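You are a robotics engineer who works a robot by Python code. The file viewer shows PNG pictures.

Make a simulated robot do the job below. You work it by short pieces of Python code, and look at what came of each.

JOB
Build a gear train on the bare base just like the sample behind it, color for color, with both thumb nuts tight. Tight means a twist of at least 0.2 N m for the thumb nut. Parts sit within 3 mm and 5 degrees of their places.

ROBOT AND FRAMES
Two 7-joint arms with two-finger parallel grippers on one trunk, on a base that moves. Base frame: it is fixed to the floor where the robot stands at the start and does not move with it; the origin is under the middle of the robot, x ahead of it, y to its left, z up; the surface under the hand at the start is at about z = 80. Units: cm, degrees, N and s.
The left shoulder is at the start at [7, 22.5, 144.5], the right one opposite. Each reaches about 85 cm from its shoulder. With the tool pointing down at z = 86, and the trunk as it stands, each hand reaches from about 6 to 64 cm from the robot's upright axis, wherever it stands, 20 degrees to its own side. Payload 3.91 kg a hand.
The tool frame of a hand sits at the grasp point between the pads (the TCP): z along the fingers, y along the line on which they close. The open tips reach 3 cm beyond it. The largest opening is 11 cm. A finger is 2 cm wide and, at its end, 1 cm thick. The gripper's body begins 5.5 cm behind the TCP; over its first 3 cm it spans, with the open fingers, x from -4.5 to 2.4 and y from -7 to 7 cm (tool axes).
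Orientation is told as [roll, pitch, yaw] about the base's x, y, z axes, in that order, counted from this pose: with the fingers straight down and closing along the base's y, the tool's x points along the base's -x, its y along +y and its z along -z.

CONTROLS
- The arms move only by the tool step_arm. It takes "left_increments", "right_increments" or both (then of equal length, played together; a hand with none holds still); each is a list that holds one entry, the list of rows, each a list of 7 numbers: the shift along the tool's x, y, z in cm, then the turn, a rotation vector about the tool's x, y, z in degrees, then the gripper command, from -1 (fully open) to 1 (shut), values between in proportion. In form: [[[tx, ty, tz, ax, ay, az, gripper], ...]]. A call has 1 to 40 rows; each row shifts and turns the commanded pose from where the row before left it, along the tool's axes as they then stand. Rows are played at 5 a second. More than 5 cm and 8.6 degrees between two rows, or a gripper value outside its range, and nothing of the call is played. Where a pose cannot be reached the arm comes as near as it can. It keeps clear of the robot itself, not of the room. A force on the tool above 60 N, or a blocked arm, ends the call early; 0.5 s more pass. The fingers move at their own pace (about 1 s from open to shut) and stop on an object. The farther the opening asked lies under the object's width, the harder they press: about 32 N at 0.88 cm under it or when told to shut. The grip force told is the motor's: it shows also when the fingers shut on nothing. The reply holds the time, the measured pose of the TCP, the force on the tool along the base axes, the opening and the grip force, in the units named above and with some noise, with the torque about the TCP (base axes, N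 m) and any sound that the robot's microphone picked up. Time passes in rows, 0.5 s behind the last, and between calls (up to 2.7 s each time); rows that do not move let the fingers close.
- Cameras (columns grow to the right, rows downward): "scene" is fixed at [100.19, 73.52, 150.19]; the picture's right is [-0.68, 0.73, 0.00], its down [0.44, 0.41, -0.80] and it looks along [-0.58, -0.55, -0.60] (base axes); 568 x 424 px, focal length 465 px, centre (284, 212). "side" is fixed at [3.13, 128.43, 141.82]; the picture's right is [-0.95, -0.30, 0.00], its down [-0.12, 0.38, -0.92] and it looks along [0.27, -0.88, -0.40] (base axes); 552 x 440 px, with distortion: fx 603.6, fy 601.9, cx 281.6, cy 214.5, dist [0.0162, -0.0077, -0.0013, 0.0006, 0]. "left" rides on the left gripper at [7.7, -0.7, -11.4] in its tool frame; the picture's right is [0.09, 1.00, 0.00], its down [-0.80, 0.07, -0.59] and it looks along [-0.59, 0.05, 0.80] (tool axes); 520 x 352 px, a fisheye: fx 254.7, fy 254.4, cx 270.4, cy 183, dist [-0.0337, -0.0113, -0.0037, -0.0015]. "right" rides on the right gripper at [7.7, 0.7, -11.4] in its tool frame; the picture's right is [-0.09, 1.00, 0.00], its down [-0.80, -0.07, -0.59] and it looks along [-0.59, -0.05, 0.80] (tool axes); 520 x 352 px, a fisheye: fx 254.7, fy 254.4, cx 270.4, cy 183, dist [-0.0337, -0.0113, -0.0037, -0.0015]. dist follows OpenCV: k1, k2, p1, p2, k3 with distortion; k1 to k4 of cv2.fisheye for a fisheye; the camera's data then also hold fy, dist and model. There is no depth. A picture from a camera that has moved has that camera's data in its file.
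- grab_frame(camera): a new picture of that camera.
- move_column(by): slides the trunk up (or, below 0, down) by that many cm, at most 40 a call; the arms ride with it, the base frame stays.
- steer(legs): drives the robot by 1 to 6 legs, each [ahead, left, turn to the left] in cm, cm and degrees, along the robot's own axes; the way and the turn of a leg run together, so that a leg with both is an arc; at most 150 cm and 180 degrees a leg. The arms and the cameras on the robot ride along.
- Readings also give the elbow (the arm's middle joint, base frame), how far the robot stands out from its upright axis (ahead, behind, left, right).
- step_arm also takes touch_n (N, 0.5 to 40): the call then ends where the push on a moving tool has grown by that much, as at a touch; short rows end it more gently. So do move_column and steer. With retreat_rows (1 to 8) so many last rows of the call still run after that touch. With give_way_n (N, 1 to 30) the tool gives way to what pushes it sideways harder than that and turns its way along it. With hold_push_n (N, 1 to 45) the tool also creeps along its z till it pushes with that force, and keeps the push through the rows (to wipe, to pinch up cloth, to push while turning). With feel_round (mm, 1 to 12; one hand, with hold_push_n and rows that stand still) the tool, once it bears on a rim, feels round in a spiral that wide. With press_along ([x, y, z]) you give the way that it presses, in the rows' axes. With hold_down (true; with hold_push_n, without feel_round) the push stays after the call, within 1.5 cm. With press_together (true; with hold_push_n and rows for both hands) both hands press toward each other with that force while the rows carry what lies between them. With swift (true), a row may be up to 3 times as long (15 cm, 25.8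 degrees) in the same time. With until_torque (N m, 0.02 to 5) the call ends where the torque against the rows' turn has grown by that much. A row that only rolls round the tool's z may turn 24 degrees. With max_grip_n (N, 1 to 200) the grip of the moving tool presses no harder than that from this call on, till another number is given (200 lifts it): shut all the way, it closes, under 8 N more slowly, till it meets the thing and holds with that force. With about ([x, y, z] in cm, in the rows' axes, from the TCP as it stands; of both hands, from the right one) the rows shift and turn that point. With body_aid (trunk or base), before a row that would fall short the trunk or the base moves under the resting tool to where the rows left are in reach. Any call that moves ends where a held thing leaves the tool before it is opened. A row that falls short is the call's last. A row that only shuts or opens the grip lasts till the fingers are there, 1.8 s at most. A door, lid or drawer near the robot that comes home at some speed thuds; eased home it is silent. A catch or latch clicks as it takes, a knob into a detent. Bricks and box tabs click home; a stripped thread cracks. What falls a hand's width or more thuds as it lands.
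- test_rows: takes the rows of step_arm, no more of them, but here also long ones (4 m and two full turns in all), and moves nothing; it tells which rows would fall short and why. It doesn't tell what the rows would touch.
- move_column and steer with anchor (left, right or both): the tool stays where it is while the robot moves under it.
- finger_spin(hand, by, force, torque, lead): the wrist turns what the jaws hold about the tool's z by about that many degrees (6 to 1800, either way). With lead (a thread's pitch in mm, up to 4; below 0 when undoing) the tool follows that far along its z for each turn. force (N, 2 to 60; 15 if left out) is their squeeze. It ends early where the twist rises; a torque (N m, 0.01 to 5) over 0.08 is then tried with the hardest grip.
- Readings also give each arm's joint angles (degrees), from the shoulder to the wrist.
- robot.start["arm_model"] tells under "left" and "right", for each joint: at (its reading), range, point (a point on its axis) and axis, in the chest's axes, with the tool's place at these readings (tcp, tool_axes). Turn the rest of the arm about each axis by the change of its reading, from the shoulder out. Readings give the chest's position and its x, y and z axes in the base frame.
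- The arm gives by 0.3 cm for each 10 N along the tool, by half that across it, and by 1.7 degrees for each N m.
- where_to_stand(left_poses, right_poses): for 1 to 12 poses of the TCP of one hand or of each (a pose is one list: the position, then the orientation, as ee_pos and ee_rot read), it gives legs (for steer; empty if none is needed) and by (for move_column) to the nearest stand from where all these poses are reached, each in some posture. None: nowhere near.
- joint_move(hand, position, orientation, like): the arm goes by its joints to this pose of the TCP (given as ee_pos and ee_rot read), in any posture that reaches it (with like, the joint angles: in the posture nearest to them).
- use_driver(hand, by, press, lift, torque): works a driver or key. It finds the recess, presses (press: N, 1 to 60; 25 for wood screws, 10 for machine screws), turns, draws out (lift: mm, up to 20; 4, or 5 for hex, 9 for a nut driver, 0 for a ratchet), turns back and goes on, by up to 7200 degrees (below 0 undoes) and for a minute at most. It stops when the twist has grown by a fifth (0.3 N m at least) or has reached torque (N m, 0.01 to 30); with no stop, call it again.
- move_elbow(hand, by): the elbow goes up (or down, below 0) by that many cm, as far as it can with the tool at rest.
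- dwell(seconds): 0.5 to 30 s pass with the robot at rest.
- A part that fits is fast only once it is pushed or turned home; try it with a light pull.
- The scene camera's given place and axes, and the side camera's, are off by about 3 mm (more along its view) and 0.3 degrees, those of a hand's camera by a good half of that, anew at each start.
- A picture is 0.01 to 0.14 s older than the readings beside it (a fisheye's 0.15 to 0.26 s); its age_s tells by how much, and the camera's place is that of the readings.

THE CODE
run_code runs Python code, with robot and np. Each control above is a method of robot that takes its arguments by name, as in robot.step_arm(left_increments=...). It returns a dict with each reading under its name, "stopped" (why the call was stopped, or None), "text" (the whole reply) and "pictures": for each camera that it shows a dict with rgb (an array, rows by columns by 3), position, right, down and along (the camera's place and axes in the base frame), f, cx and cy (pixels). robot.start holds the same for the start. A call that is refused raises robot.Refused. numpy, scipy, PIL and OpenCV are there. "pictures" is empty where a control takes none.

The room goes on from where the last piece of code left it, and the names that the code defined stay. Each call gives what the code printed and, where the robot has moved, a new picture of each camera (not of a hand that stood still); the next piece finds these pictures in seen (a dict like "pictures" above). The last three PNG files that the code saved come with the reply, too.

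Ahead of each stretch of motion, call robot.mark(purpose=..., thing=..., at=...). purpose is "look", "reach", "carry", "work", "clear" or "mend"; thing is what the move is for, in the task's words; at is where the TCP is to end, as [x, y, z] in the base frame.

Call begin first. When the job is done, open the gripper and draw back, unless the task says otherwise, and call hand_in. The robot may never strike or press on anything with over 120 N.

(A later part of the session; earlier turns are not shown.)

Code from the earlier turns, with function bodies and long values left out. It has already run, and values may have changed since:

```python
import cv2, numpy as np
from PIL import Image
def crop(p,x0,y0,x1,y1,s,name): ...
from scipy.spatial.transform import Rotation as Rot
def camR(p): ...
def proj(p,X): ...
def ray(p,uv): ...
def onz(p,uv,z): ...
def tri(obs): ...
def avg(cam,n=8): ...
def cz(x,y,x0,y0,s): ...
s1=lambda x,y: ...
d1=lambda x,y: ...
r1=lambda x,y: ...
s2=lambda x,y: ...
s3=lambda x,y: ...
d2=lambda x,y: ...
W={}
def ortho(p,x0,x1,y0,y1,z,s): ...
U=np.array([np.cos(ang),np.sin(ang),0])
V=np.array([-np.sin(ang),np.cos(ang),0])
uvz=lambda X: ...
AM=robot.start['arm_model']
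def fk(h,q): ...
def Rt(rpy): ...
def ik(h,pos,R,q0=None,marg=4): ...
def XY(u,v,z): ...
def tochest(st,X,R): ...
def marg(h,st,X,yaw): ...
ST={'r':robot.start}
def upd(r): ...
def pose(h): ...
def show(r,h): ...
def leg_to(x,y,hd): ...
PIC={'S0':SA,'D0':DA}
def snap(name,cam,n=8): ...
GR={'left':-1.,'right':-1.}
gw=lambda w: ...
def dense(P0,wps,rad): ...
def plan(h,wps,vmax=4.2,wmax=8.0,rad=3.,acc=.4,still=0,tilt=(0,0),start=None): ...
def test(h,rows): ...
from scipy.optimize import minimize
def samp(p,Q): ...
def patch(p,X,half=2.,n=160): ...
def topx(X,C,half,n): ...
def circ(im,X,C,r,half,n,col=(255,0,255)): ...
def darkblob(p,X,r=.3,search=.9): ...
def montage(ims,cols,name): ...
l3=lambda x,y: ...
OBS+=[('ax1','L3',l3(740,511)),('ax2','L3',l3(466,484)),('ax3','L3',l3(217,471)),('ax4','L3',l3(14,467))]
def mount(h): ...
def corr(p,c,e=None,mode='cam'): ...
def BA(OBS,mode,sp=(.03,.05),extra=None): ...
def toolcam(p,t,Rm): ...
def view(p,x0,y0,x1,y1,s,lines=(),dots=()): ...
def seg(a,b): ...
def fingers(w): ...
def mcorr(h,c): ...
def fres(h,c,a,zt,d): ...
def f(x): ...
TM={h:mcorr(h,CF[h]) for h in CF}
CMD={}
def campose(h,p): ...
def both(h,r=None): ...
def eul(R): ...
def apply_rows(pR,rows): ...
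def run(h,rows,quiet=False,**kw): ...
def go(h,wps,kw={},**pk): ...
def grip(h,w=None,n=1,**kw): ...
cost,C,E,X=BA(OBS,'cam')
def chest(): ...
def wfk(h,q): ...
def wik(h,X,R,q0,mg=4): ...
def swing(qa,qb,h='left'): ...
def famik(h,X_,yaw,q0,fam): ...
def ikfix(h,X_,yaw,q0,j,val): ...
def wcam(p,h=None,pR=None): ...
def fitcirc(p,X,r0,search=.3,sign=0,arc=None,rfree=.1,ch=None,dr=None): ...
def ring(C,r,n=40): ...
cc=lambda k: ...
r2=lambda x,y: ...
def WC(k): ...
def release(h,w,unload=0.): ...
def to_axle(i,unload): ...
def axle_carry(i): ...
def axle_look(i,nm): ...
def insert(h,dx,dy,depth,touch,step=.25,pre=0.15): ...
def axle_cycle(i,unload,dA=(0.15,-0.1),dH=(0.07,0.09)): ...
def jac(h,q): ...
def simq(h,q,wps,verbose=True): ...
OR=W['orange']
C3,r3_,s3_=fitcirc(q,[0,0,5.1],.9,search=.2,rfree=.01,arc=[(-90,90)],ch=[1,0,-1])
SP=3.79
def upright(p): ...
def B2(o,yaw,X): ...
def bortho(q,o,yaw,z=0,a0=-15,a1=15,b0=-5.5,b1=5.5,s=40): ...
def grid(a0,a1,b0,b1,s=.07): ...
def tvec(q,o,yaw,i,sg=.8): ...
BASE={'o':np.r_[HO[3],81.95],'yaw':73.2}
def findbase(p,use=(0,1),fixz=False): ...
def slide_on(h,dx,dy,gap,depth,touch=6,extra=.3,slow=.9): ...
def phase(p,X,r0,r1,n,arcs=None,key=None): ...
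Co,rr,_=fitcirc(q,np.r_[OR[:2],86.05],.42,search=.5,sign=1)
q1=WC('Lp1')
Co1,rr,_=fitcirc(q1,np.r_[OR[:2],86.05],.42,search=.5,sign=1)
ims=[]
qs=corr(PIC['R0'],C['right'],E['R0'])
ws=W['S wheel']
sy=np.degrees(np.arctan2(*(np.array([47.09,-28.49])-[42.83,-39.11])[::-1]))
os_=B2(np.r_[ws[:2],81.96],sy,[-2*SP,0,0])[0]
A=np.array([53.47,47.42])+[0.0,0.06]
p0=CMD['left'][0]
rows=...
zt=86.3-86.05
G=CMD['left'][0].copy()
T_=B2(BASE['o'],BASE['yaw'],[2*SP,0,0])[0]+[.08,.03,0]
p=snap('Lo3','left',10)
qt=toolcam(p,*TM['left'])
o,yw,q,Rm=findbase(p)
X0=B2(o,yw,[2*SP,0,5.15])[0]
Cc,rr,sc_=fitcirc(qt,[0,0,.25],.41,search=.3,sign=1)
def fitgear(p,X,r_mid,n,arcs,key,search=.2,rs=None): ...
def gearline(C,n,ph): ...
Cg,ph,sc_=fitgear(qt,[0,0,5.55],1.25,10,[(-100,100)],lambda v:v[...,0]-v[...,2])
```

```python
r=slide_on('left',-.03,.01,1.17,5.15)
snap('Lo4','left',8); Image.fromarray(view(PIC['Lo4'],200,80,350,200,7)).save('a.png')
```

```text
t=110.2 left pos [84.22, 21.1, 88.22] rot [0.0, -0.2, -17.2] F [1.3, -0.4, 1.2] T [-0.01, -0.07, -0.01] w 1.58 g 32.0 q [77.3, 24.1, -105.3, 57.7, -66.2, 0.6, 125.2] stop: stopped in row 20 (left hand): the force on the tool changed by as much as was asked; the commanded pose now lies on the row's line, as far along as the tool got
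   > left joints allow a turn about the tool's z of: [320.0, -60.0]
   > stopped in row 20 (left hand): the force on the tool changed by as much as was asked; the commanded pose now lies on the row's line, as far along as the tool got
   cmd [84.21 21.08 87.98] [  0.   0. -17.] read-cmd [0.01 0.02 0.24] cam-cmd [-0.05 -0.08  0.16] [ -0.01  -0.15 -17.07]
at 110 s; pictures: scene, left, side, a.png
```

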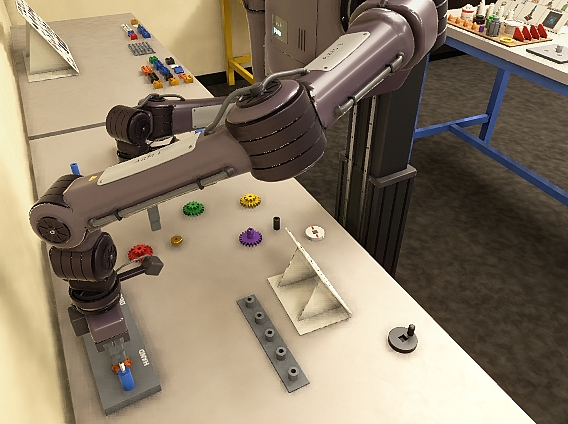

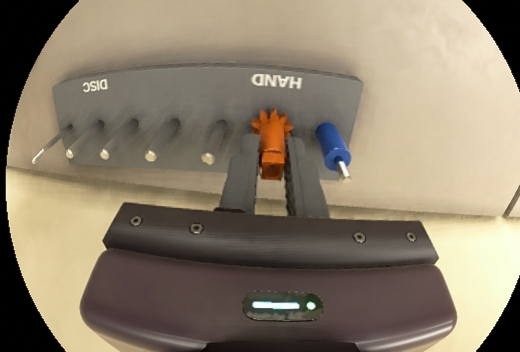

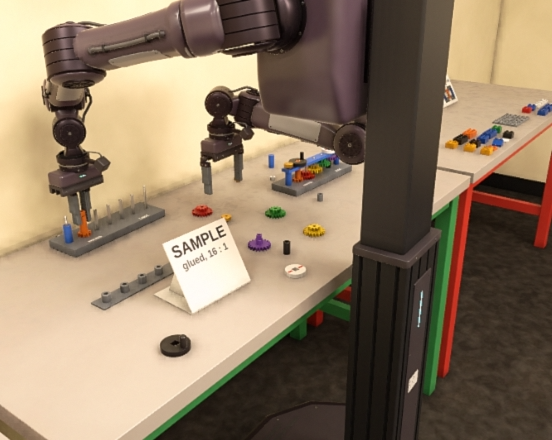

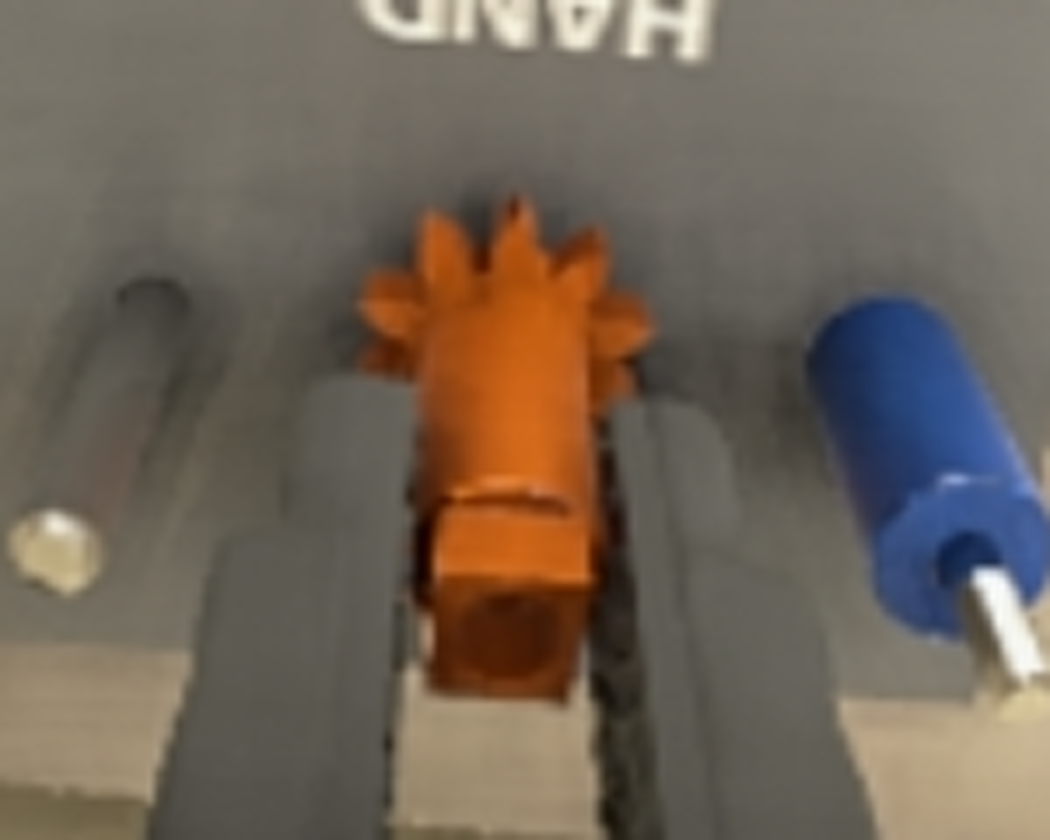

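```python
CHO=[None]
def chest():
    if CHO[0] is not None: return CHO[0]
    r=ST['r']; return np.array(r['chest position']),np.array(r['chest axes']).T
def setstand(u,v,hd,z):
    Rb=Rot.from_euler('z',hd-19.6,degrees=True).as_matrix(); CHO[0]=(XY(u,v,z)+Rb@[.6,.1,0],Rb)
BX=lambda a,z=0:B2(BASE['o'],BASE['yaw'],[a,0,z])[0]
W['bridge']=np.array([20.6,-27.2,80.8]); print(ST['r']['chest position'],ST['r']['right_joint angles'])
def job(src,zs,a,yaws=-17,yawd=-17,zh=93,zf=86):
    s=W[src]; t=BX(a); return [(*s[:2],91,yaws),(*s[:2],zs,yaws),(*s[:2],91,yaws),(*t[:2],zh,yawd),(*t[:2],zf,yawd),(*t[:2],zh,yawd)]
def simjobs(h,q,jobs):
    m=np.array(AM[h]['range'])
    for nm,wp in jobs:
        out=[]
        for i,w in enumerate(wp):
            q=simq(h,q,[w],False); mg=np.minimum(q-m[:,0],m[:,1]-q); e=np.linalg.norm(wfk(h,q)[0]-w[:3])
            out.append(f"j{mg.argmin()+1}:{mg.min():.0f}"+(f"!{e:.1f}" if e>.1 else ''))
            if i in(1,3): out.append(str(np.round(q).astype(int).tolist()))
        print(nm,*out)
    return q
jobs=[('red',job('red',84,SP,-50,-60)),('white',job('white sp',83.3,0)),('yellow',job('yellow',84,0,-50,-60)),('gray',job('gray sp',83.5,-SP)),('black',job('black sp',84,-2*SP)),('pillar',job('pillarR top',85.2,-11.8,zh=94.5)),('bridge',job('bridge',83.2,0,-95,-107,93,89.3)),('nutL',job('nutL',83.5,11.8,zf=90)),('disc',job('disc',83.2,-2*SP,-70,-70,zf=90))]
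for st in[(15.5,38,8,133),(15.5,42,8,130)]:
    setstand(*st); print(st); simjobs('right',ST['r']['right_joint angles'],jobs)
CHO[0]=None
```

```text
[24.01, 18.87, 133.06] [-2.4, -5.8, -6.2, 104.4, -26.5, -103.9, 31.8]
(15.5, 38, 8, 133)
red j6:10 j6:22 [-2, -1, 7, 95, -14, -93, 45] j6:10 j2:11 [31, -12, -19, 64, -2, -98, 73] j2:11 j2:11
white j6:13 j6:28 [13, 17, 47, 67, -34, -87, -10] j6:13 j2:13 [29, -10, -11, 68, -21, -100, 41] j2:15 j2:13
yellow j2:0!4.4 j2:6!1.7 [-45, -17, 5, 129, 70, -79, -47] j5:0 j2:14 [33, -9, -27, 64, 45, -100, 31] j2:8 j2:13
gray j6:9 j2:12 [-11, -11, 49, 107, 42, -92, -86] j6:9 j6:13 [29, -5, -24, 70, 37, -102, -8] j2:13 j6:13
black j4:2 j4:15 [-51, 21, -34, 129, 47, -71, -3] j4:2 j6:11 [29, -2, -24, 72, 48, -104, -20] j2:15 j6:11
pillar j6:28 j4:23 [41, 32, 38, 25, 19, -75, -60] j6:28 j6:7 [28, 4, -23, 77, 49, -108, -24] j2:18 j6:7
bridge j6:1 j5:10 [-3, 4, 79, 88, 74, -94, -69] j6:3 j2:13 [33, -10, -28, 63, 48, -100, 76] j2:10 j2:13
nutL j6:11 j6:24 [-17, 1, -3, 109, 21, -91, -13] j6:11 j2:1 [40, -22, -24, 46, 19, -91, 19] j2:1 j2:2
disc j4:5 j4:19 [-6, 45, -90, 125, 33, -79, 116] j4:5 j6:12 [28, -2, -23, 73, 45, -103, 36] j6:17 j6:12
(15.5, 42, 8, 130)
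red j6:5 j6:17 [-1, -2, 15, 100, -15, -98, 39] j6:5 j6:11 [29, -10, -15, 74, -4, -104, 70] j2:14 j6:11
white j6:11 j6:24 [16, 21, 51, 65, -33, -91, -15] j6:10 j6:9 [27, -10, -6, 77, -22, -106, 37] j2:17 j6:9
yellow j4:2!6.1 j5:1!0.6 [-39, -21, 19, 131, 83, -86, -72] j5:0!2.1 j6:8 [30, -3, -25, 75, 36, -107, 37] j2:16 j6:8
gray j6:5 j2:16 [-9, -7, 56, 107, 28, -98, -78] j6:5 j6:8 [27, -1, -19, 80, 26, -107, -2] j2:19 j6:8
black j5:0!2.5 j1:4 [-62, -6, -19, 136, 56, -67, -45] j5:0!3.4 j6:6 [27, 3, -20, 81, 38, -109, -15] j6:18 j6:6
pillar j6:28 j4:8 [50, 42, 32, 10, 8, -71, -52] j4:29 j6:1 [28, 9, -21, 82, 48, -114, -25] j6:17 j6:3
bridge j6:5 j6:18 [-3, 4, 86, 92, 31, -97, -33] j6:5 j6:9 [29, -4, -23, 76, 28, -106, 90] j6:15 j6:9
nutL j6:7 j2:19 [-18, -4, 12, 114, -4, -96, -3] j6:7 j2:7 [35, -16, -22, 61, 2, -100, 31] j2:7 j2:7
disc j3:0!1.7 j5:10!0.3 [-15, 46, -90, 131, 74, -75, 75] j3:0!1.8 j6:6 [26, 3, -19, 81, 35, -109, 41] j6:11 j6:6
at 110 s; pictures: none, as the robot has not moved
```

```python
def job(src,zs,a,yaws=-17,yawd=-17,zh=93,zf=86,zl=88):
    s=W[src]; t=BX(a); return [(*s[:2],zl,yaws),(*s[:2],zs,yaws),(*s[:2],zl,yaws),(*t[:2],zh,yawd),(*t[:2],zf,yawd),(*t[:2],zh,yawd)]
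print('here'); qR=simjobs('right',ST['r']['right_joint angles'],[('pillar',job('pillarR top',85.2,-11.8,zh=94.5,zl=92))])
jobs=[('red',job('red',84,SP,-50,-60)),('white',job('white sp',83.3,0,zl=92)),('yellow',job('yellow',84,0,-50,-60)),('gray',job('gray sp',83.5,-SP)),('green',job('green',84,-SP,-50,-60)),('black',job('black sp',84,-2*SP)),('purple',job('purple',85,-2*SP,-50,-60)),('bridge',job('bridge',83.2,0,-95,-107,93,89.3)),('nutR',job('nutR',83.5,-11.8,zf=90)),('nutL',job('nutL',83.5,11.8,zf=90)),('disc',job('disc',83.2,-2*SP,-70,-70,zf=90))]
for st in[(16,42,10,138),(14,40,6,135)]:
    setstand(*st); print(st); simjobs('right',qR,jobs)
CHO[0]=None
```

```text
here
pillar j6:17 j6:29 [27, 18, 27, 54, -28, -86, -5] j6:17 j2:8 [34, -15, -17, 61, -14, -99, 36] j2:10 j2:8
(16, 42, 10, 138)
red j2:22 j2:23 [-4, 0, 14, 89, -10, -85, 36] j2:22 j2:16 [25, -7, -16, 67, 4, -93, 64] j2:15 j2:16
white j6:22 j6:39 [13, 25, 47, 50, -28, -76, -17] j6:22 j2:18 [23, -5, -9, 71, -16, -95, 33] j2:20 j2:18
yellow j2:1 j2:8 [-52, -15, 34, 119, -40, -62, 44] j2:1 j2:18 [23, -5, -8, 70, -22, -94, 82] j2:20 j2:18
gray j2:17 j2:21 [-10, -2, 72, 90, -59, -80, -6] j5:16 j2:19 [23, -4, 0, 70, -43, -95, 51] j2:25 j2:19
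green j2:5 j2:13 [-22, -10, 44, 106, -48, -80, 44] j2:5 j2:19 [22, -4, -2, 73, -29, -95, 83] j2:23 j2:19
black j4:13 j4:21 [-43, 49, -31, 123, -15, -61, 76] j4:13 j6:19 [24, -2, 8, 69, -57, -96, 59] j2:29 j6:19
purple j4:19 j4:24 [-41, 28, -10, 120, -41, -69, 106] j4:19 j6:19 [22, -2, 6, 72, -47, -96, 93] j2:27 j6:19
bridge j6:24 j2:31 [-10, 8, 99, 74, -50, -79, 36] j6:24 j2:18 [24, -5, -6, 69, -30, -94, 135] j2:20 j2:18
nutR j5:18 j5:30 [26, 36, 11, 33, -54, -57, 28] j5:18 j5:6 [28, 0, 15, 64, -78, -97, 72] j5:13 j5:3
nutL j5:2 j5:15 [-13, 12, 13, 95, -69, -75, 65] j5:4 j2:12 [40, -11, -19, 45, -46, -84, 74] j2:13 j2:12
disc j7:11 j7:11 [10, 51, -100, 119, -5, -68, 161] j7:11 j6:19 [25, -2, 8, 69, -59, -96, 113] j2:25 j6:19
(14, 40, 6, 135)
red j6:19 j2:23 [2, 0, 6, 88, -9, -90, 39] j6:19 j2:10 [34, -13, -19, 57, 4, -93, 65] j2:9 j2:10
white j6:18 j6:34 [18, 22, 40, 54, -29, -81, -13] j6:18 j2:13 [32, -10, -13, 62, -15, -95, 34] j2:15 j2:13
yellow j2:15!43.2 j2:2 [-48, -21, 30, 125, -32, -72, 32] j2:1 j2:14 [35, -9, -9, 57, -40, -94, 98] j2:17 j2:14
gray j5:9 j5:10 [-3, -2, 69, 93, -74, -88, 8] j5:5 j2:17 [37, -6, -2, 54, -63, -94, 72] j2:22 j2:17
green j2:1 j5:4 [-12, -8, 42, 104, -80, -88, 73] j2:2!0.6 j2:16 [31, -7, -5, 63, -37, -96, 91] j2:20 j2:16
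black j4:12 j4:19 [-31, 46, -31, 125, -44, -68, 97] j4:13 j2:18 [33, -5, 2, 61, -54, -97, 59] j2:24 j2:18
purple j4:19 j5:23 [-33, 13, -5, 120, -61, -81, 109] j5:16 j2:17 [31, -6, 1, 64, -46, -97, 94] j2:23 j2:17
bridge j6:17 j2:26 [-2, 3, 96, 86, -48, -88, 34] j6:17 j2:13 [32, -10, -13, 62, -16, -95, 125] j2:14 j2:13
nutR j5:21 j5:33 [32, 30, 12, 35, -51, -67, 25] j5:21 j6:17 [33, -3, 9, 61, -65, -98, 63] j5:22 j6:17
nutL j5:2 j5:3 [-4, 1, 16, 93, -81, -88, 68] j5:3 j2:5 [53, -18, -22, 27, -41, -79, 71] j2:4 j2:5
disc j7:5 j7:2 [2, 48, -81, 123, -31, -73, 170] j7:4 j2:17 [30, -6, 0, 66, -40, -98, 99] j2:20 j2:17
at 110 s; pictures: none, as the robot has not moved
```

```python
def run2(rl,rr,**kw):
    n=max(len(rl),len(rr)); rl=rl+[[0,0,0,0,0,0,rl[-1][6]]]*(n-len(rl)); rr=rr+[[0,0,0,0,0,0,rr[-1][6]]]*(n-len(rr))
    r=upd(robot.step_arm(left_increments=[rl],right_increments=[rr],**kw))
    for h,rows in(('left',rl),('right',rr)):
        GR[h]=rows[-1][6]; CMD[h]=apply_rows(CMD[h],rows); show(r,h); print('   cmd',CMD[h][0],'read-cmd',pose(h)[0]-CMD[h][0],'cam-cmd',both(h,r)[0]-CMD[h][0])
    return r
for f,k,uv in OBS:
    if f in('pillarR top',) and k[0]=='R': print(k,onz(WC(k),uv,84.05))
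PRp=np.array([59.75,-43.2])
p0=both('left')[0]
robot.mark(purpose='clear',thing='orange pinion',at=[float(p0[0]),float(p0[1]),93.])
release('left',2.8)
p0=CMD['left'][0]
rl=plan('left',[(p0[0],p0[1],95,-17),(*XY(57,62,98),-17)],start=CMD['left'],acc=.25,rad=3)
CMD['right']=((pose('right')[0]+both('right')[0])/2,CMD['right'][1])
rr=plan('right',[(*XY(66,0,93),-17,6),(*PRp,91,-17,4.)],start=CMD['right'],acc=.25,rad=8,still=3)
print(test('right',rr))
robot.mark(purpose='reach',thing='right blue pillar',at=[*PRp.tolist(),85.2])
r=run2(rl,rr)
p=snap('Rp1','right',10); q=WC(p)
Cc,rr_,sc_=fitcirc(q,np.r_[PRp,84.05],.31,search=.8,sign=1); C2,r2_,s2_=fitcirc(q,Cc,.9,search=.1,rfree=.1); print(Cc,rr_,C2,r2_)
Image.fromarray(view(q,130,0,450,200,4,[ring(Cc,rr_),ring(C2,r2_)])).save('a.png')
```

```text
R0 [ 59.42 -42.77  84.05]
R1 [ 59.58 -42.76  84.05]
right hand would fall short: row 3, 4, 5, 6, 7, 8, 9, 10, 11, 12, 13 (row 3: the arm would meet the robot's body; short by 2.9 cm and 0.0 degrees; another posture of the arm reaches the last pose; with body_aid the robot looks for a place from which the rows are in reach)
t=113.1 left pos [83.83, 21.56, 93.9] rot [-0.1, -0.2, -17.2] F [0.3, -0.1, -0.1] T [0.0, 0.02, -0.01] w 2.76 g 0.0 q [82.7, 29.2, -102.6, 66.8, -72.3, 0.2, 128.2] stop: None
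   > right hand out of reach, approached as far as the arm can: row 3 (row 3: the arm would meet the robot's body; short by 2.9 cm and 0.0 degrees)
   > left joints allow a turn about the tool's z of: [320.0, -50.0]
   > right joints allow a turn about the tool's z of: [200.0, 0.0]
   cmd [74.5  39.29 98.  ] read-cmd [  9.33 -17.73  -4.1 ] cam-cmd [  9.38 -17.67  -4.21]
t=113.1 right pos [60.25, -8.45, 90.67] rot [-0.1, 0.4, -17.0] F [0.1, -0.1, -0.1] T [0.04, -0.01, -0.02] w 9.35 g 0.0 q [-0.3, -9.5, 2.3, 103.5, -37.2, -106.0, 33.8] stop: None
   > right hand out of reach, approached as far as the arm can: row 3 (row 3: the arm would meet the robot's body; short by 2.9 cm and 0.0 degrees)
   > left joints allow a turn about the tool's z of: [320.0, -50.0]
   > right joints allow a turn about the tool's z of: [200.0, 0.0]
   cmd [ 59.75 -43.2   91.  ] read-cmd [ 0.5  34.75 -0.33] cam-cmd [ 0.67 34.63 -0.34]
[ 59.76 -43.07  84.05] 0.24769353987342874 [ 59.75 -42.91  84.05] 0.8994086424642234
at 113 s; pictures: scene, right, left, side, a.png
```

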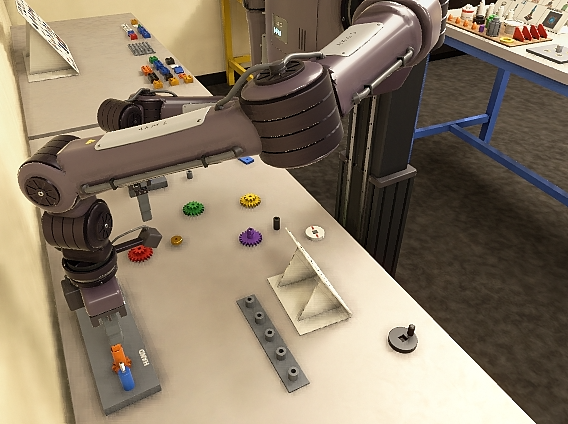

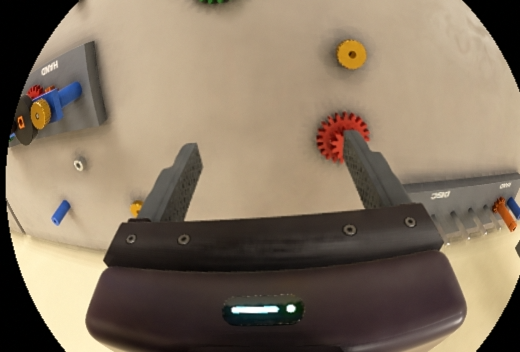

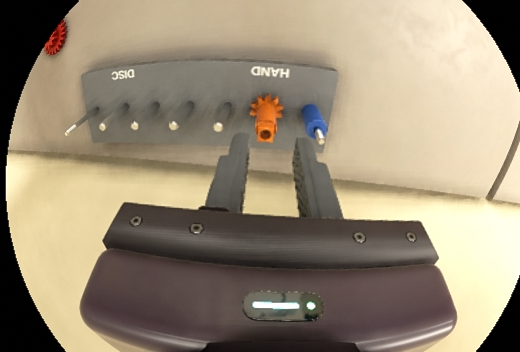

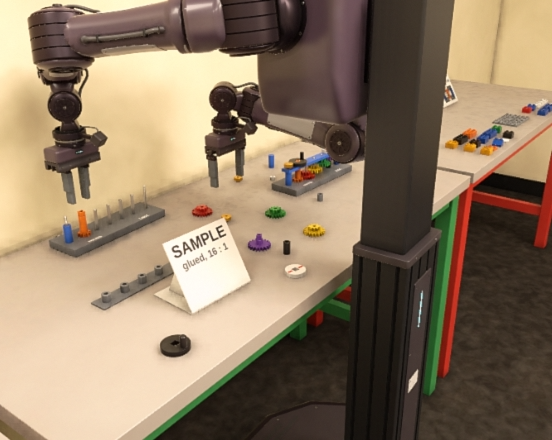

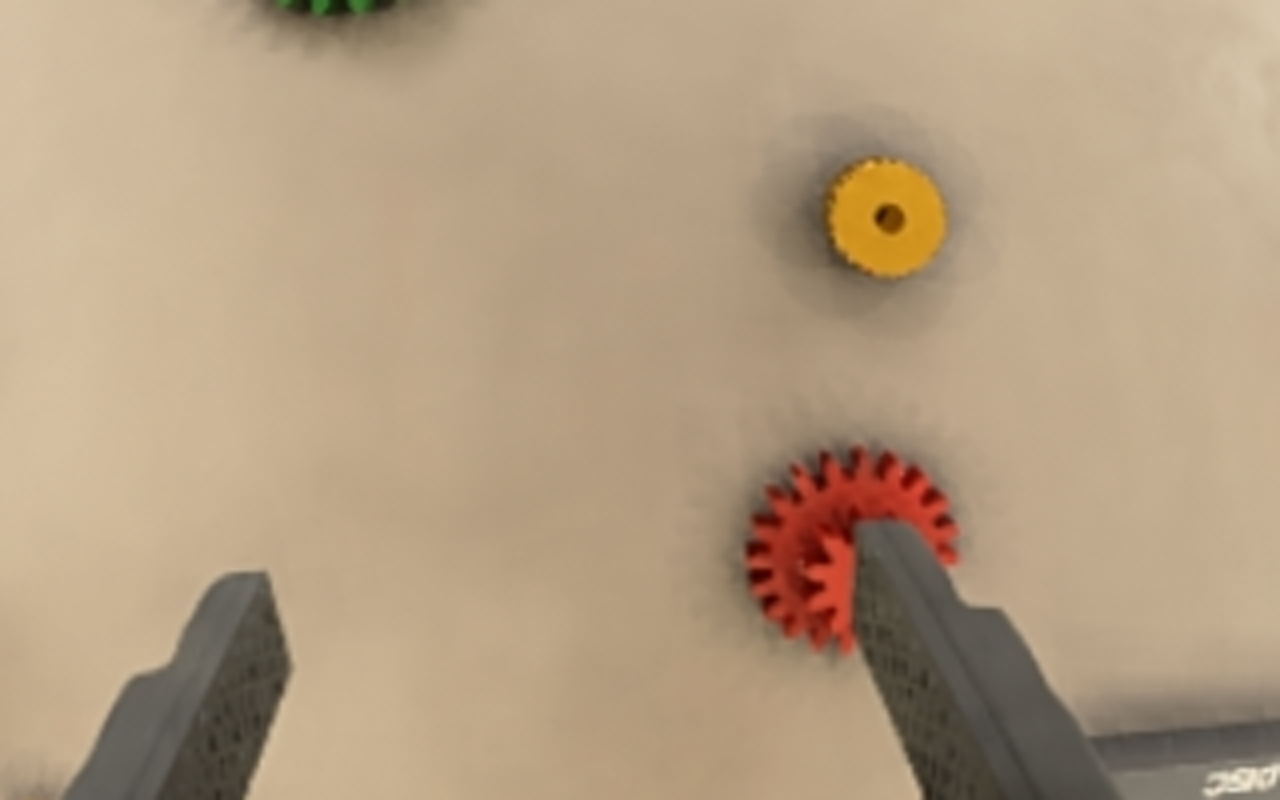

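```python
for h in('left','right'): CMD[h]=((pose(h)[0]+both(h)[0])/2,Rt([0,0,-17.1])); GR[h]=gw(ST['r'][h+'_width'])
def camgap(h,q):
    p,R,pt=fk(h,q); c=p+R@np.array([8.8,.7 if h=='right' else -.7,-13]); a,b=pt[3],pt[4]
    t=np.clip(np.dot(c-a,b-a)/np.dot(b-a,b-a),0,1); return np.linalg.norm(c-a-t*(b-a))
print(camgap('right',robot.start['right_joint angles']),camgap('right',ST['r']['right_joint angles']),camgap('left',[-23,-12,15,137,-12,-112,-7]),camgap('left',ST['r']['left_joint angles']))
PRp=np.array([59.65,-42.85]); S2=BX(-11.8)
for y1,y2 in[(-50,-60),(-60,-80),(-75,-100)]:
    rr=plan('right',[(*XY(63,8,91),y1,6),(*PRp,90.5,y2,4.),(*PRp,85.2,y2),(*PRp,91,y2),(*S2[:2],95,-62),(*S2[:2],87,-62)],start=CMD['right'],acc=1,vmax=4.9,rad=1)
    print(y1,y2,len(rr),test('right',rr))
    q=ST['r']['right_joint angles']
    for w in[(*XY(63,8,91),y1),(*XY(67,-6,91),(y1+y2)/2),(*PRp,90.5,y2),(*XY(72,5,93),(y2-62)/2),(*S2[:2],95,-62)]:
        q=simq('right',q,[w],False); print('    ',np.round(q),round(camgap('right',q),1))
```

```text
5.9499168302075285 5.661750048379927 2.641722644178204 15.923443237702427
-50 -60 24 every row is in reach
     [   5.   -6.    4.   99.  -25. -105.   53.] 8.7
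     [  14.    0.   23.   89.  -25. -103.   41.] 7.4
     [ 27.  15.  31.  65. -25. -96.  34.] 7.4
     [  22.   -2.    6.   81.  -17. -103.   56.] 9.2
     [ 34. -14. -18.  62.  -7. -99.  75.] 11.5
-60 -80 25 every row is in reach
     [   4.   -5.    3.  100.  -21. -105.   61.] 9.7
     [  14.    1.   21.   89.  -20. -103.   52.] 8.9
     [ 26.  14.  30.  66. -18. -96.  48.] 9.0
     [  21.   -1.    5.   82.  -14. -103.   63.] 10.1
     [ 34. -15. -18.  62.  -9. -99.  77.] 11.6
-75 -100 27 every row is in reach
     [   4.   -4.    1.  100.  -15. -104.   72.] 10.9
     [  13.    1.   19.   89.  -13. -103.   65.] 10.3
     [ 26.  14.  29.  66. -11. -96.  62.] 10.5
     [  21.   -1.    4.   82.  -11. -103.   72.] 10.9
     [ 34. -15. -18.  62. -11. -99.  78.] 11.8
at 113 s; pictures: scene, side
```

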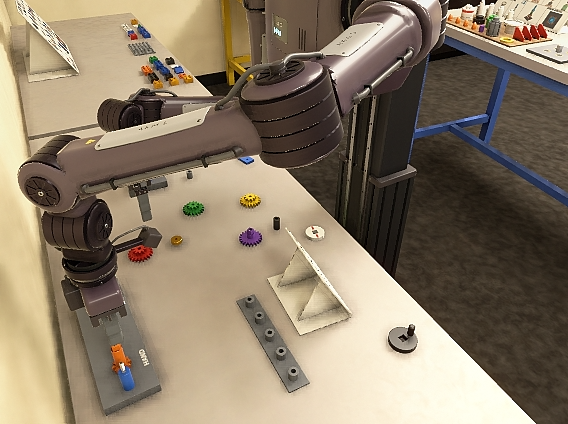

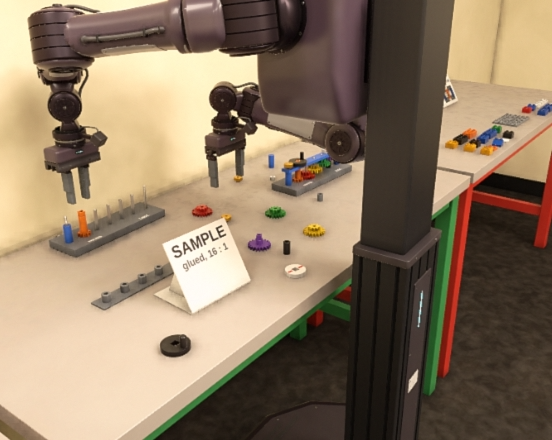

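```python
def ok(h,rows):
    t=test(h,rows[:40]); 
    if 'every row' not in t: print(t); raise RuntimeError('not in reach')
    return rows
snap('Lo5','left',8)
rl=ok('left',plan('left',[(*XY(57,62,98),-17,2.8)],start=CMD['left'],acc=.25))
rr=ok('right',plan('right',[(*XY(63,8,91),-50,6),(*PRp,90.5,-62,4.)],start=CMD['right'],acc=.3,rad=5,still=3))
robot.mark(purpose='reach',thing='right blue pillar',at=[*PRp.tolist(),85.2])
r=run2(rl,rr)
p=snap('Rp2','right',10); q=wcam(p,pR=CMD['right'])
Cc,rr_,sc_=fitcirc(q,np.r_[PRp,84.05],.31,search=.8,sign=1); C2,r2_,s2_=fitcirc(q,Cc,.9,search=.1,rfree=.1); print(Cc,rr_,C2,r2_)
Image.fromarray(view(q,130,0,450,200,4,[ring(Cc,rr_),ring(C2,r2_)])).save('a.png')
```

```text
t=116.9 left pos [74.48, 39.26, 97.88] rot [-0.1, -0.2, -17.2] F [0.4, -0.1, -0.3] T [0.02, -0.03, 0.0] w 2.76 g 0.0 q [87.3, 69.0, -102.7, 105.1, -75.2, -5.0, 125.4] stop: None
   > left joints allow a turn about the tool's z of: [300.0, -40.0]
   > right joints allow a turn about the tool's z of: [250.0, -280.0]
   cmd [74.5  39.29 98.  ] read-cmd [-0.02 -0.03 -0.12] cam-cmd [ 0.07 -0.16 -0.15]
t=116.9 right pos [59.78, -42.84, 90.36] rot [0.0, 0.0, -62.2] F [0.1, 0.1, 0.4] T [0.0, 0.0, -0.01] w 3.95 g 0.0 q [26.6, 14.5, 30.6, 65.9, -20.8, -96.1, 32.3] stop: None
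   > left joints allow a turn about the tool's z of: [300.0, -40.0]
   > right joints allow a turn about the tool's z of: [250.0, -280.0]
   cmd [ 59.65 -42.85  90.5 ] read-cmd [ 0.13  0.01 -0.14] cam-cmd [ 0.12 -0.07 -0.04]
[ 59.6  -43.23  84.05] 0.310844703097258 [ 59.58 -43.19  84.05] 0.9006291115205093
at 117 s; pictures: scene, right, left, side, a.png
```

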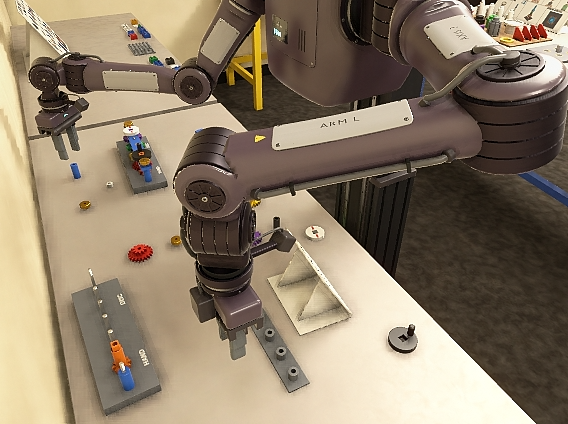

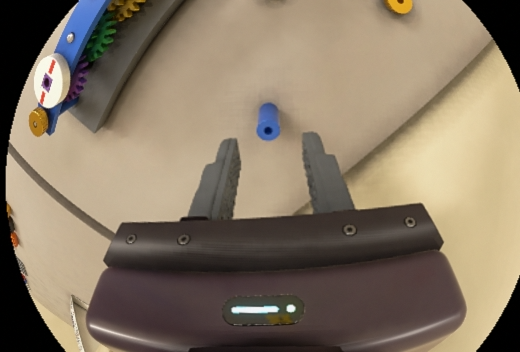

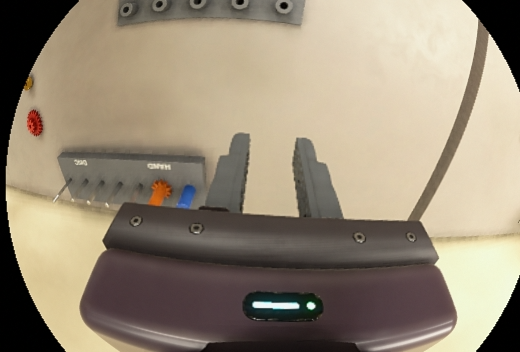

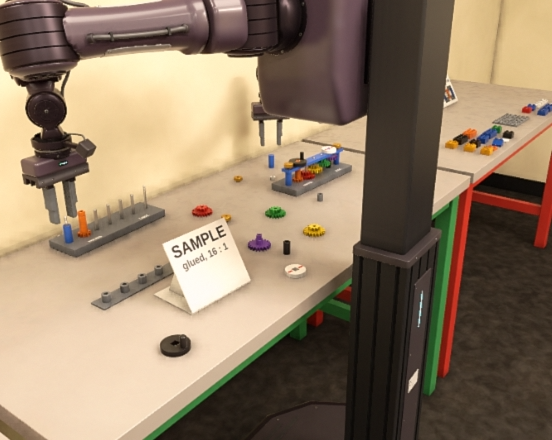

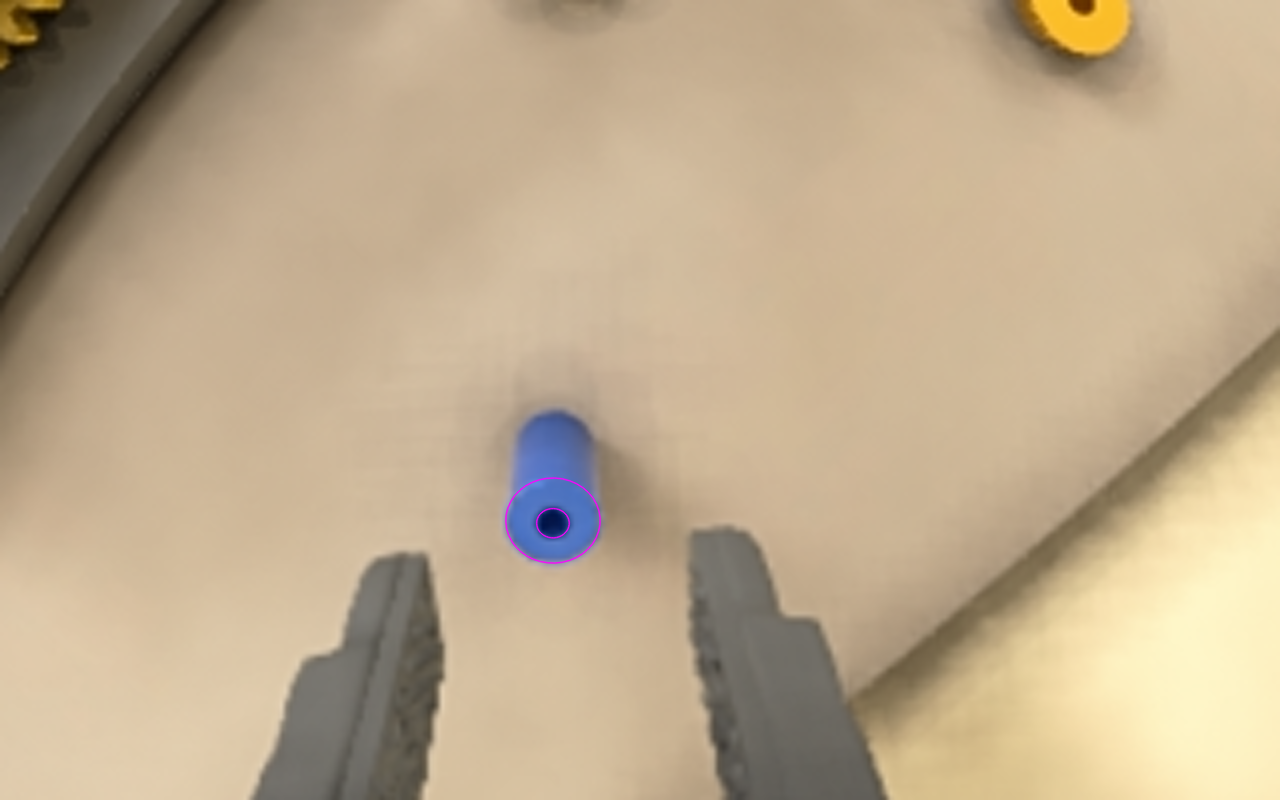

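```python
A=np.array([59.6,-43.2])
r=run('right',plan('right',[(*A,88,-62),(*A,85.2,-62)],start=CMD['right'],vmax=2.2,acc=.35,rad=1.5),quiet=True)
r=grip('right'); p=snap('Rp3','right',12)
Image.fromarray(view(p,10,0,150,170,7)).save('b.png')
G=CMD['right'][0].copy(); T_=BX(-11.8)
robot.mark(purpose='carry',thing='right blue pillar',at=[*T_[:2].tolist(),87.1])
r=run('right',ok('right',plan('right',[(G[0],G[1],91.5,-62),(*(T_[:2]-V[:2]*7),95.3,-62),(*T_[:2],94.8,-62)],start=CMD['right'],rad=[3,3],vmax=3.8,acc=.25,still=5)))
p=snap('Rp4','right',10); qt=toolcam(p,*TM['right'])
o,yw,q,Rm=findbase(p); X0=B2(o,yw,[-11.8,0,6.2])[0]; print('stud top in tool',Rm.T@X0)
Cc,rr_,sc_=fitcirc(qt,[0,0,1.1],.31,search=.3,sign=1); C2,r2_,s2_=fitcirc(qt,Cc,.9,search=.1,rfree=.1); print(Cc,rr_,C2,r2_)
C3,r3_,s3_=fitcirc(qt,[0,0,5.15],.9,search=.2,rfree=.01,arc=[(-90,90)],ch=[1,0,-1]); print(C3,r3_)
Image.fromarray(view(qt,215,20,425,190,5.5,[ring(Cc,rr_),ring(C2,r2_),ring(C3,r3_),ring(Rm.T@X0,.3)]+[ring(B2(o,yw,[a*SP,0,5.05])[0],.4)@Rm for a in range(-2,2)])).save('a.png')
```

```text
t=119.8 right pos [59.69, -43.17, 85.06] rot [-0.3, 0.1, -61.8] F [-0.2, 0.5, -0.3] T [0.0, -0.01, -0.01] w 1.66 g 32.1 q [26.8, 17.4, 27.6, 55.1, -22.9, -86.2, 35.3] stop: None
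   > right joints allow a turn about the tool's z of: [300.0, -280.0]
   cmd [ 59.6 -43.2  85.2] [  0.   0. -62.] read-cmd [ 0.09  0.03 -0.14] cam-cmd [ 0.24 -0.11 -0.08] [ -0.25  -0.09 -61.63]
right hand would fall short: row 17, 18 (row 17: the arm would meet the robot's body; short by 1.9 cm and 0.0 degrees; another posture of the arm reaches the last pose; with body_aid the robot looks for a place from which the rows are in reach)
Traceback (most recent call last):
  File "code56", line 8, in <module>
    r=run('right',ok('right',plan('right',[(G[0],G[1],91.5,-62),(*(T_[:2]-V[:2]*7),95.3,-62),(*T_[:2],94.8,-62)],start=CMD['right'],rad=[3,3],vmax=3.8,acc=.25,still=5)))
                  ~~^^^^^^^^^^^^^^^^^^^^^^^^^^^^^^^^^^^^^^^^^^^^^^^^^^^^^^^^^^^^^^^^^^^^^^^^^^^^^^^^^^^^^^^^^^^^^^^^^^^^^^^^^^^^^^^^^^^^^^^^^^^^^^^^^^^^^^^^^^^^^^^^^^^^
  File "code55", line 4, in ok
    if 'every row' not in t: print(t); raise RuntimeError('not in reach')
                                       ^^^^^^^^^^^^^^^^^^^^^^^^^^^^^^^^^^
RuntimeError: not in reach
at 120 s; pictures: scene, right, side, b.png
```

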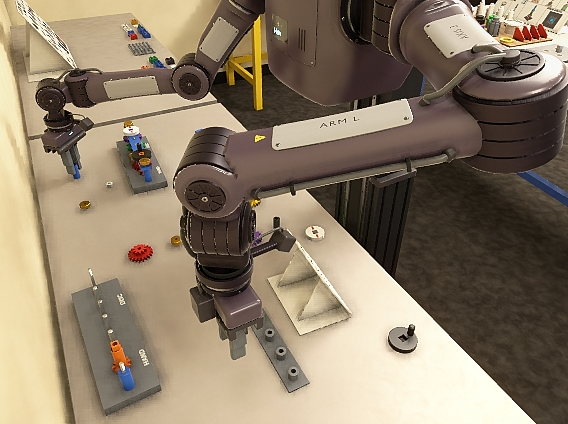

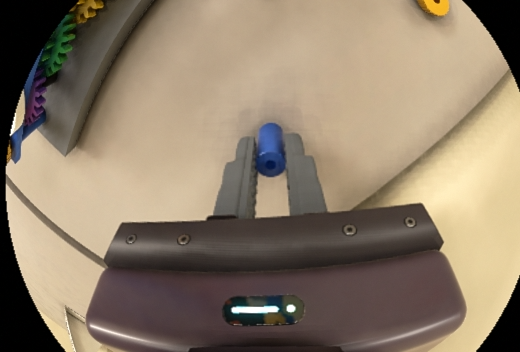

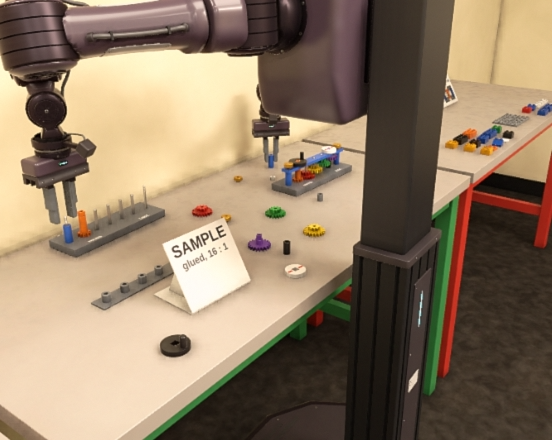

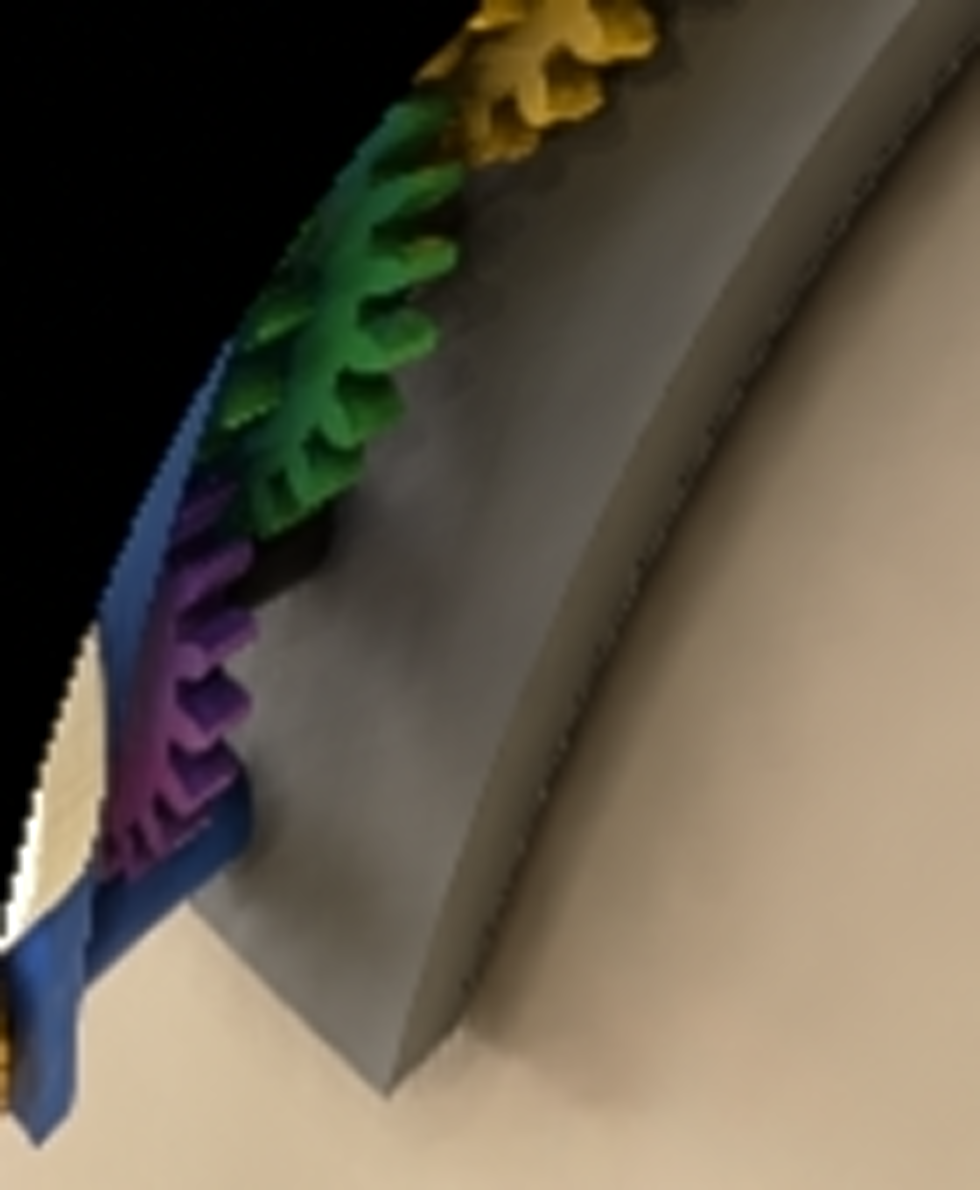

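```python
def sync(h,yaw=None):
    p=(pose(h)[0]+both(h)[0])/2; R=Rot.from_matrix([pose(h)[1],both(h)[1]]).mean().as_matrix(); CMD[h]=(p,R); return p,eul(R)
robot.mark(purpose='carry',thing='right blue pillar',at=[*T_[:2].tolist(),87.1])
r=upd(robot.move_column(by=5)); print(sync('right'),sync('left'),r['chest position'])
r=run('right',ok('right',plan('right',[(*XY(68,3,96),-68)],start=CMD['right'],acc=.3)))
T=XY(16,44,0); lg=leg_to(T[0],T[1],-9.6); print(lg)
r=upd(robot.steer(legs=[lg])); show(r,'right'); show(r,'left'); print(r['robot x, y, heading'],r['chest position']); print(sync('right'),sync('left'),uvz(CMD['right'][0]))
```

```text
(array([ 59.94, -43.28,  90.06]), array([ -0.27,  -0.02, -61.69])) (array([ 74.52,  39.16, 102.71]), array([ -0.01,  -0.05, -17.19])) [23.9, 18.87, 138.11]
t=123.9 right pos [65.1, -19.86, 96.01] rot [0.3, -0.1, -68.1] F [0.0, 0.8, -0.1] T [-0.01, 0.01, 0.0] w 1.66 g 32.0 q [12.5, -1.2, 7.3, 90.6, -11.3, -102.6, 55.2] stop: None
   > right joints allow a turn about the tool's z of: [180.0, -30.0]
   cmd [ 65.07 -19.98  96.  ] [  0.   0. -68.] read-cmd [0.03 0.12 0.01] cam-cmd [-0.03  0.06  0.05] [  0.4   -0.1  -67.99]
[2.485290705000394, 18.16635725386199, 7.6]
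t=126.1 right pos [76.52, 3.26, 96.11] rot [0.3, -0.2, -60.2] F [0.3, -0.8, 0.4] T [-0.02, 0.0, 0.05] w 1.66 g 31.8 q [12.5, -1.2, 7.3, 90.6, -11.3, -102.6, 55.2] stop: None
t=126.1 left pos [78.07, 63.34, 102.79] rot [-0.1, -0.1, -9.6] F [0.2, 0.5, -0.7] T [-0.02, -0.03, 0.03] w 2.76 g 0.0 q [86.6, 68.9, -102.2, 104.9, -75.1, -5.2, 125.3] stop: None
[29.62, 36.0, -9.3] [30.61, 36.55, 138.12]
(array([76.52,  3.29, 96.08]), array([  0.31,  -0.17, -60.26])) (array([ 78.01,  63.28, 102.76]), array([-0.13, -0.08, -9.48])) [70.99 28.76 96.08]
at 126 s; pictures: scene, right, left, side
```

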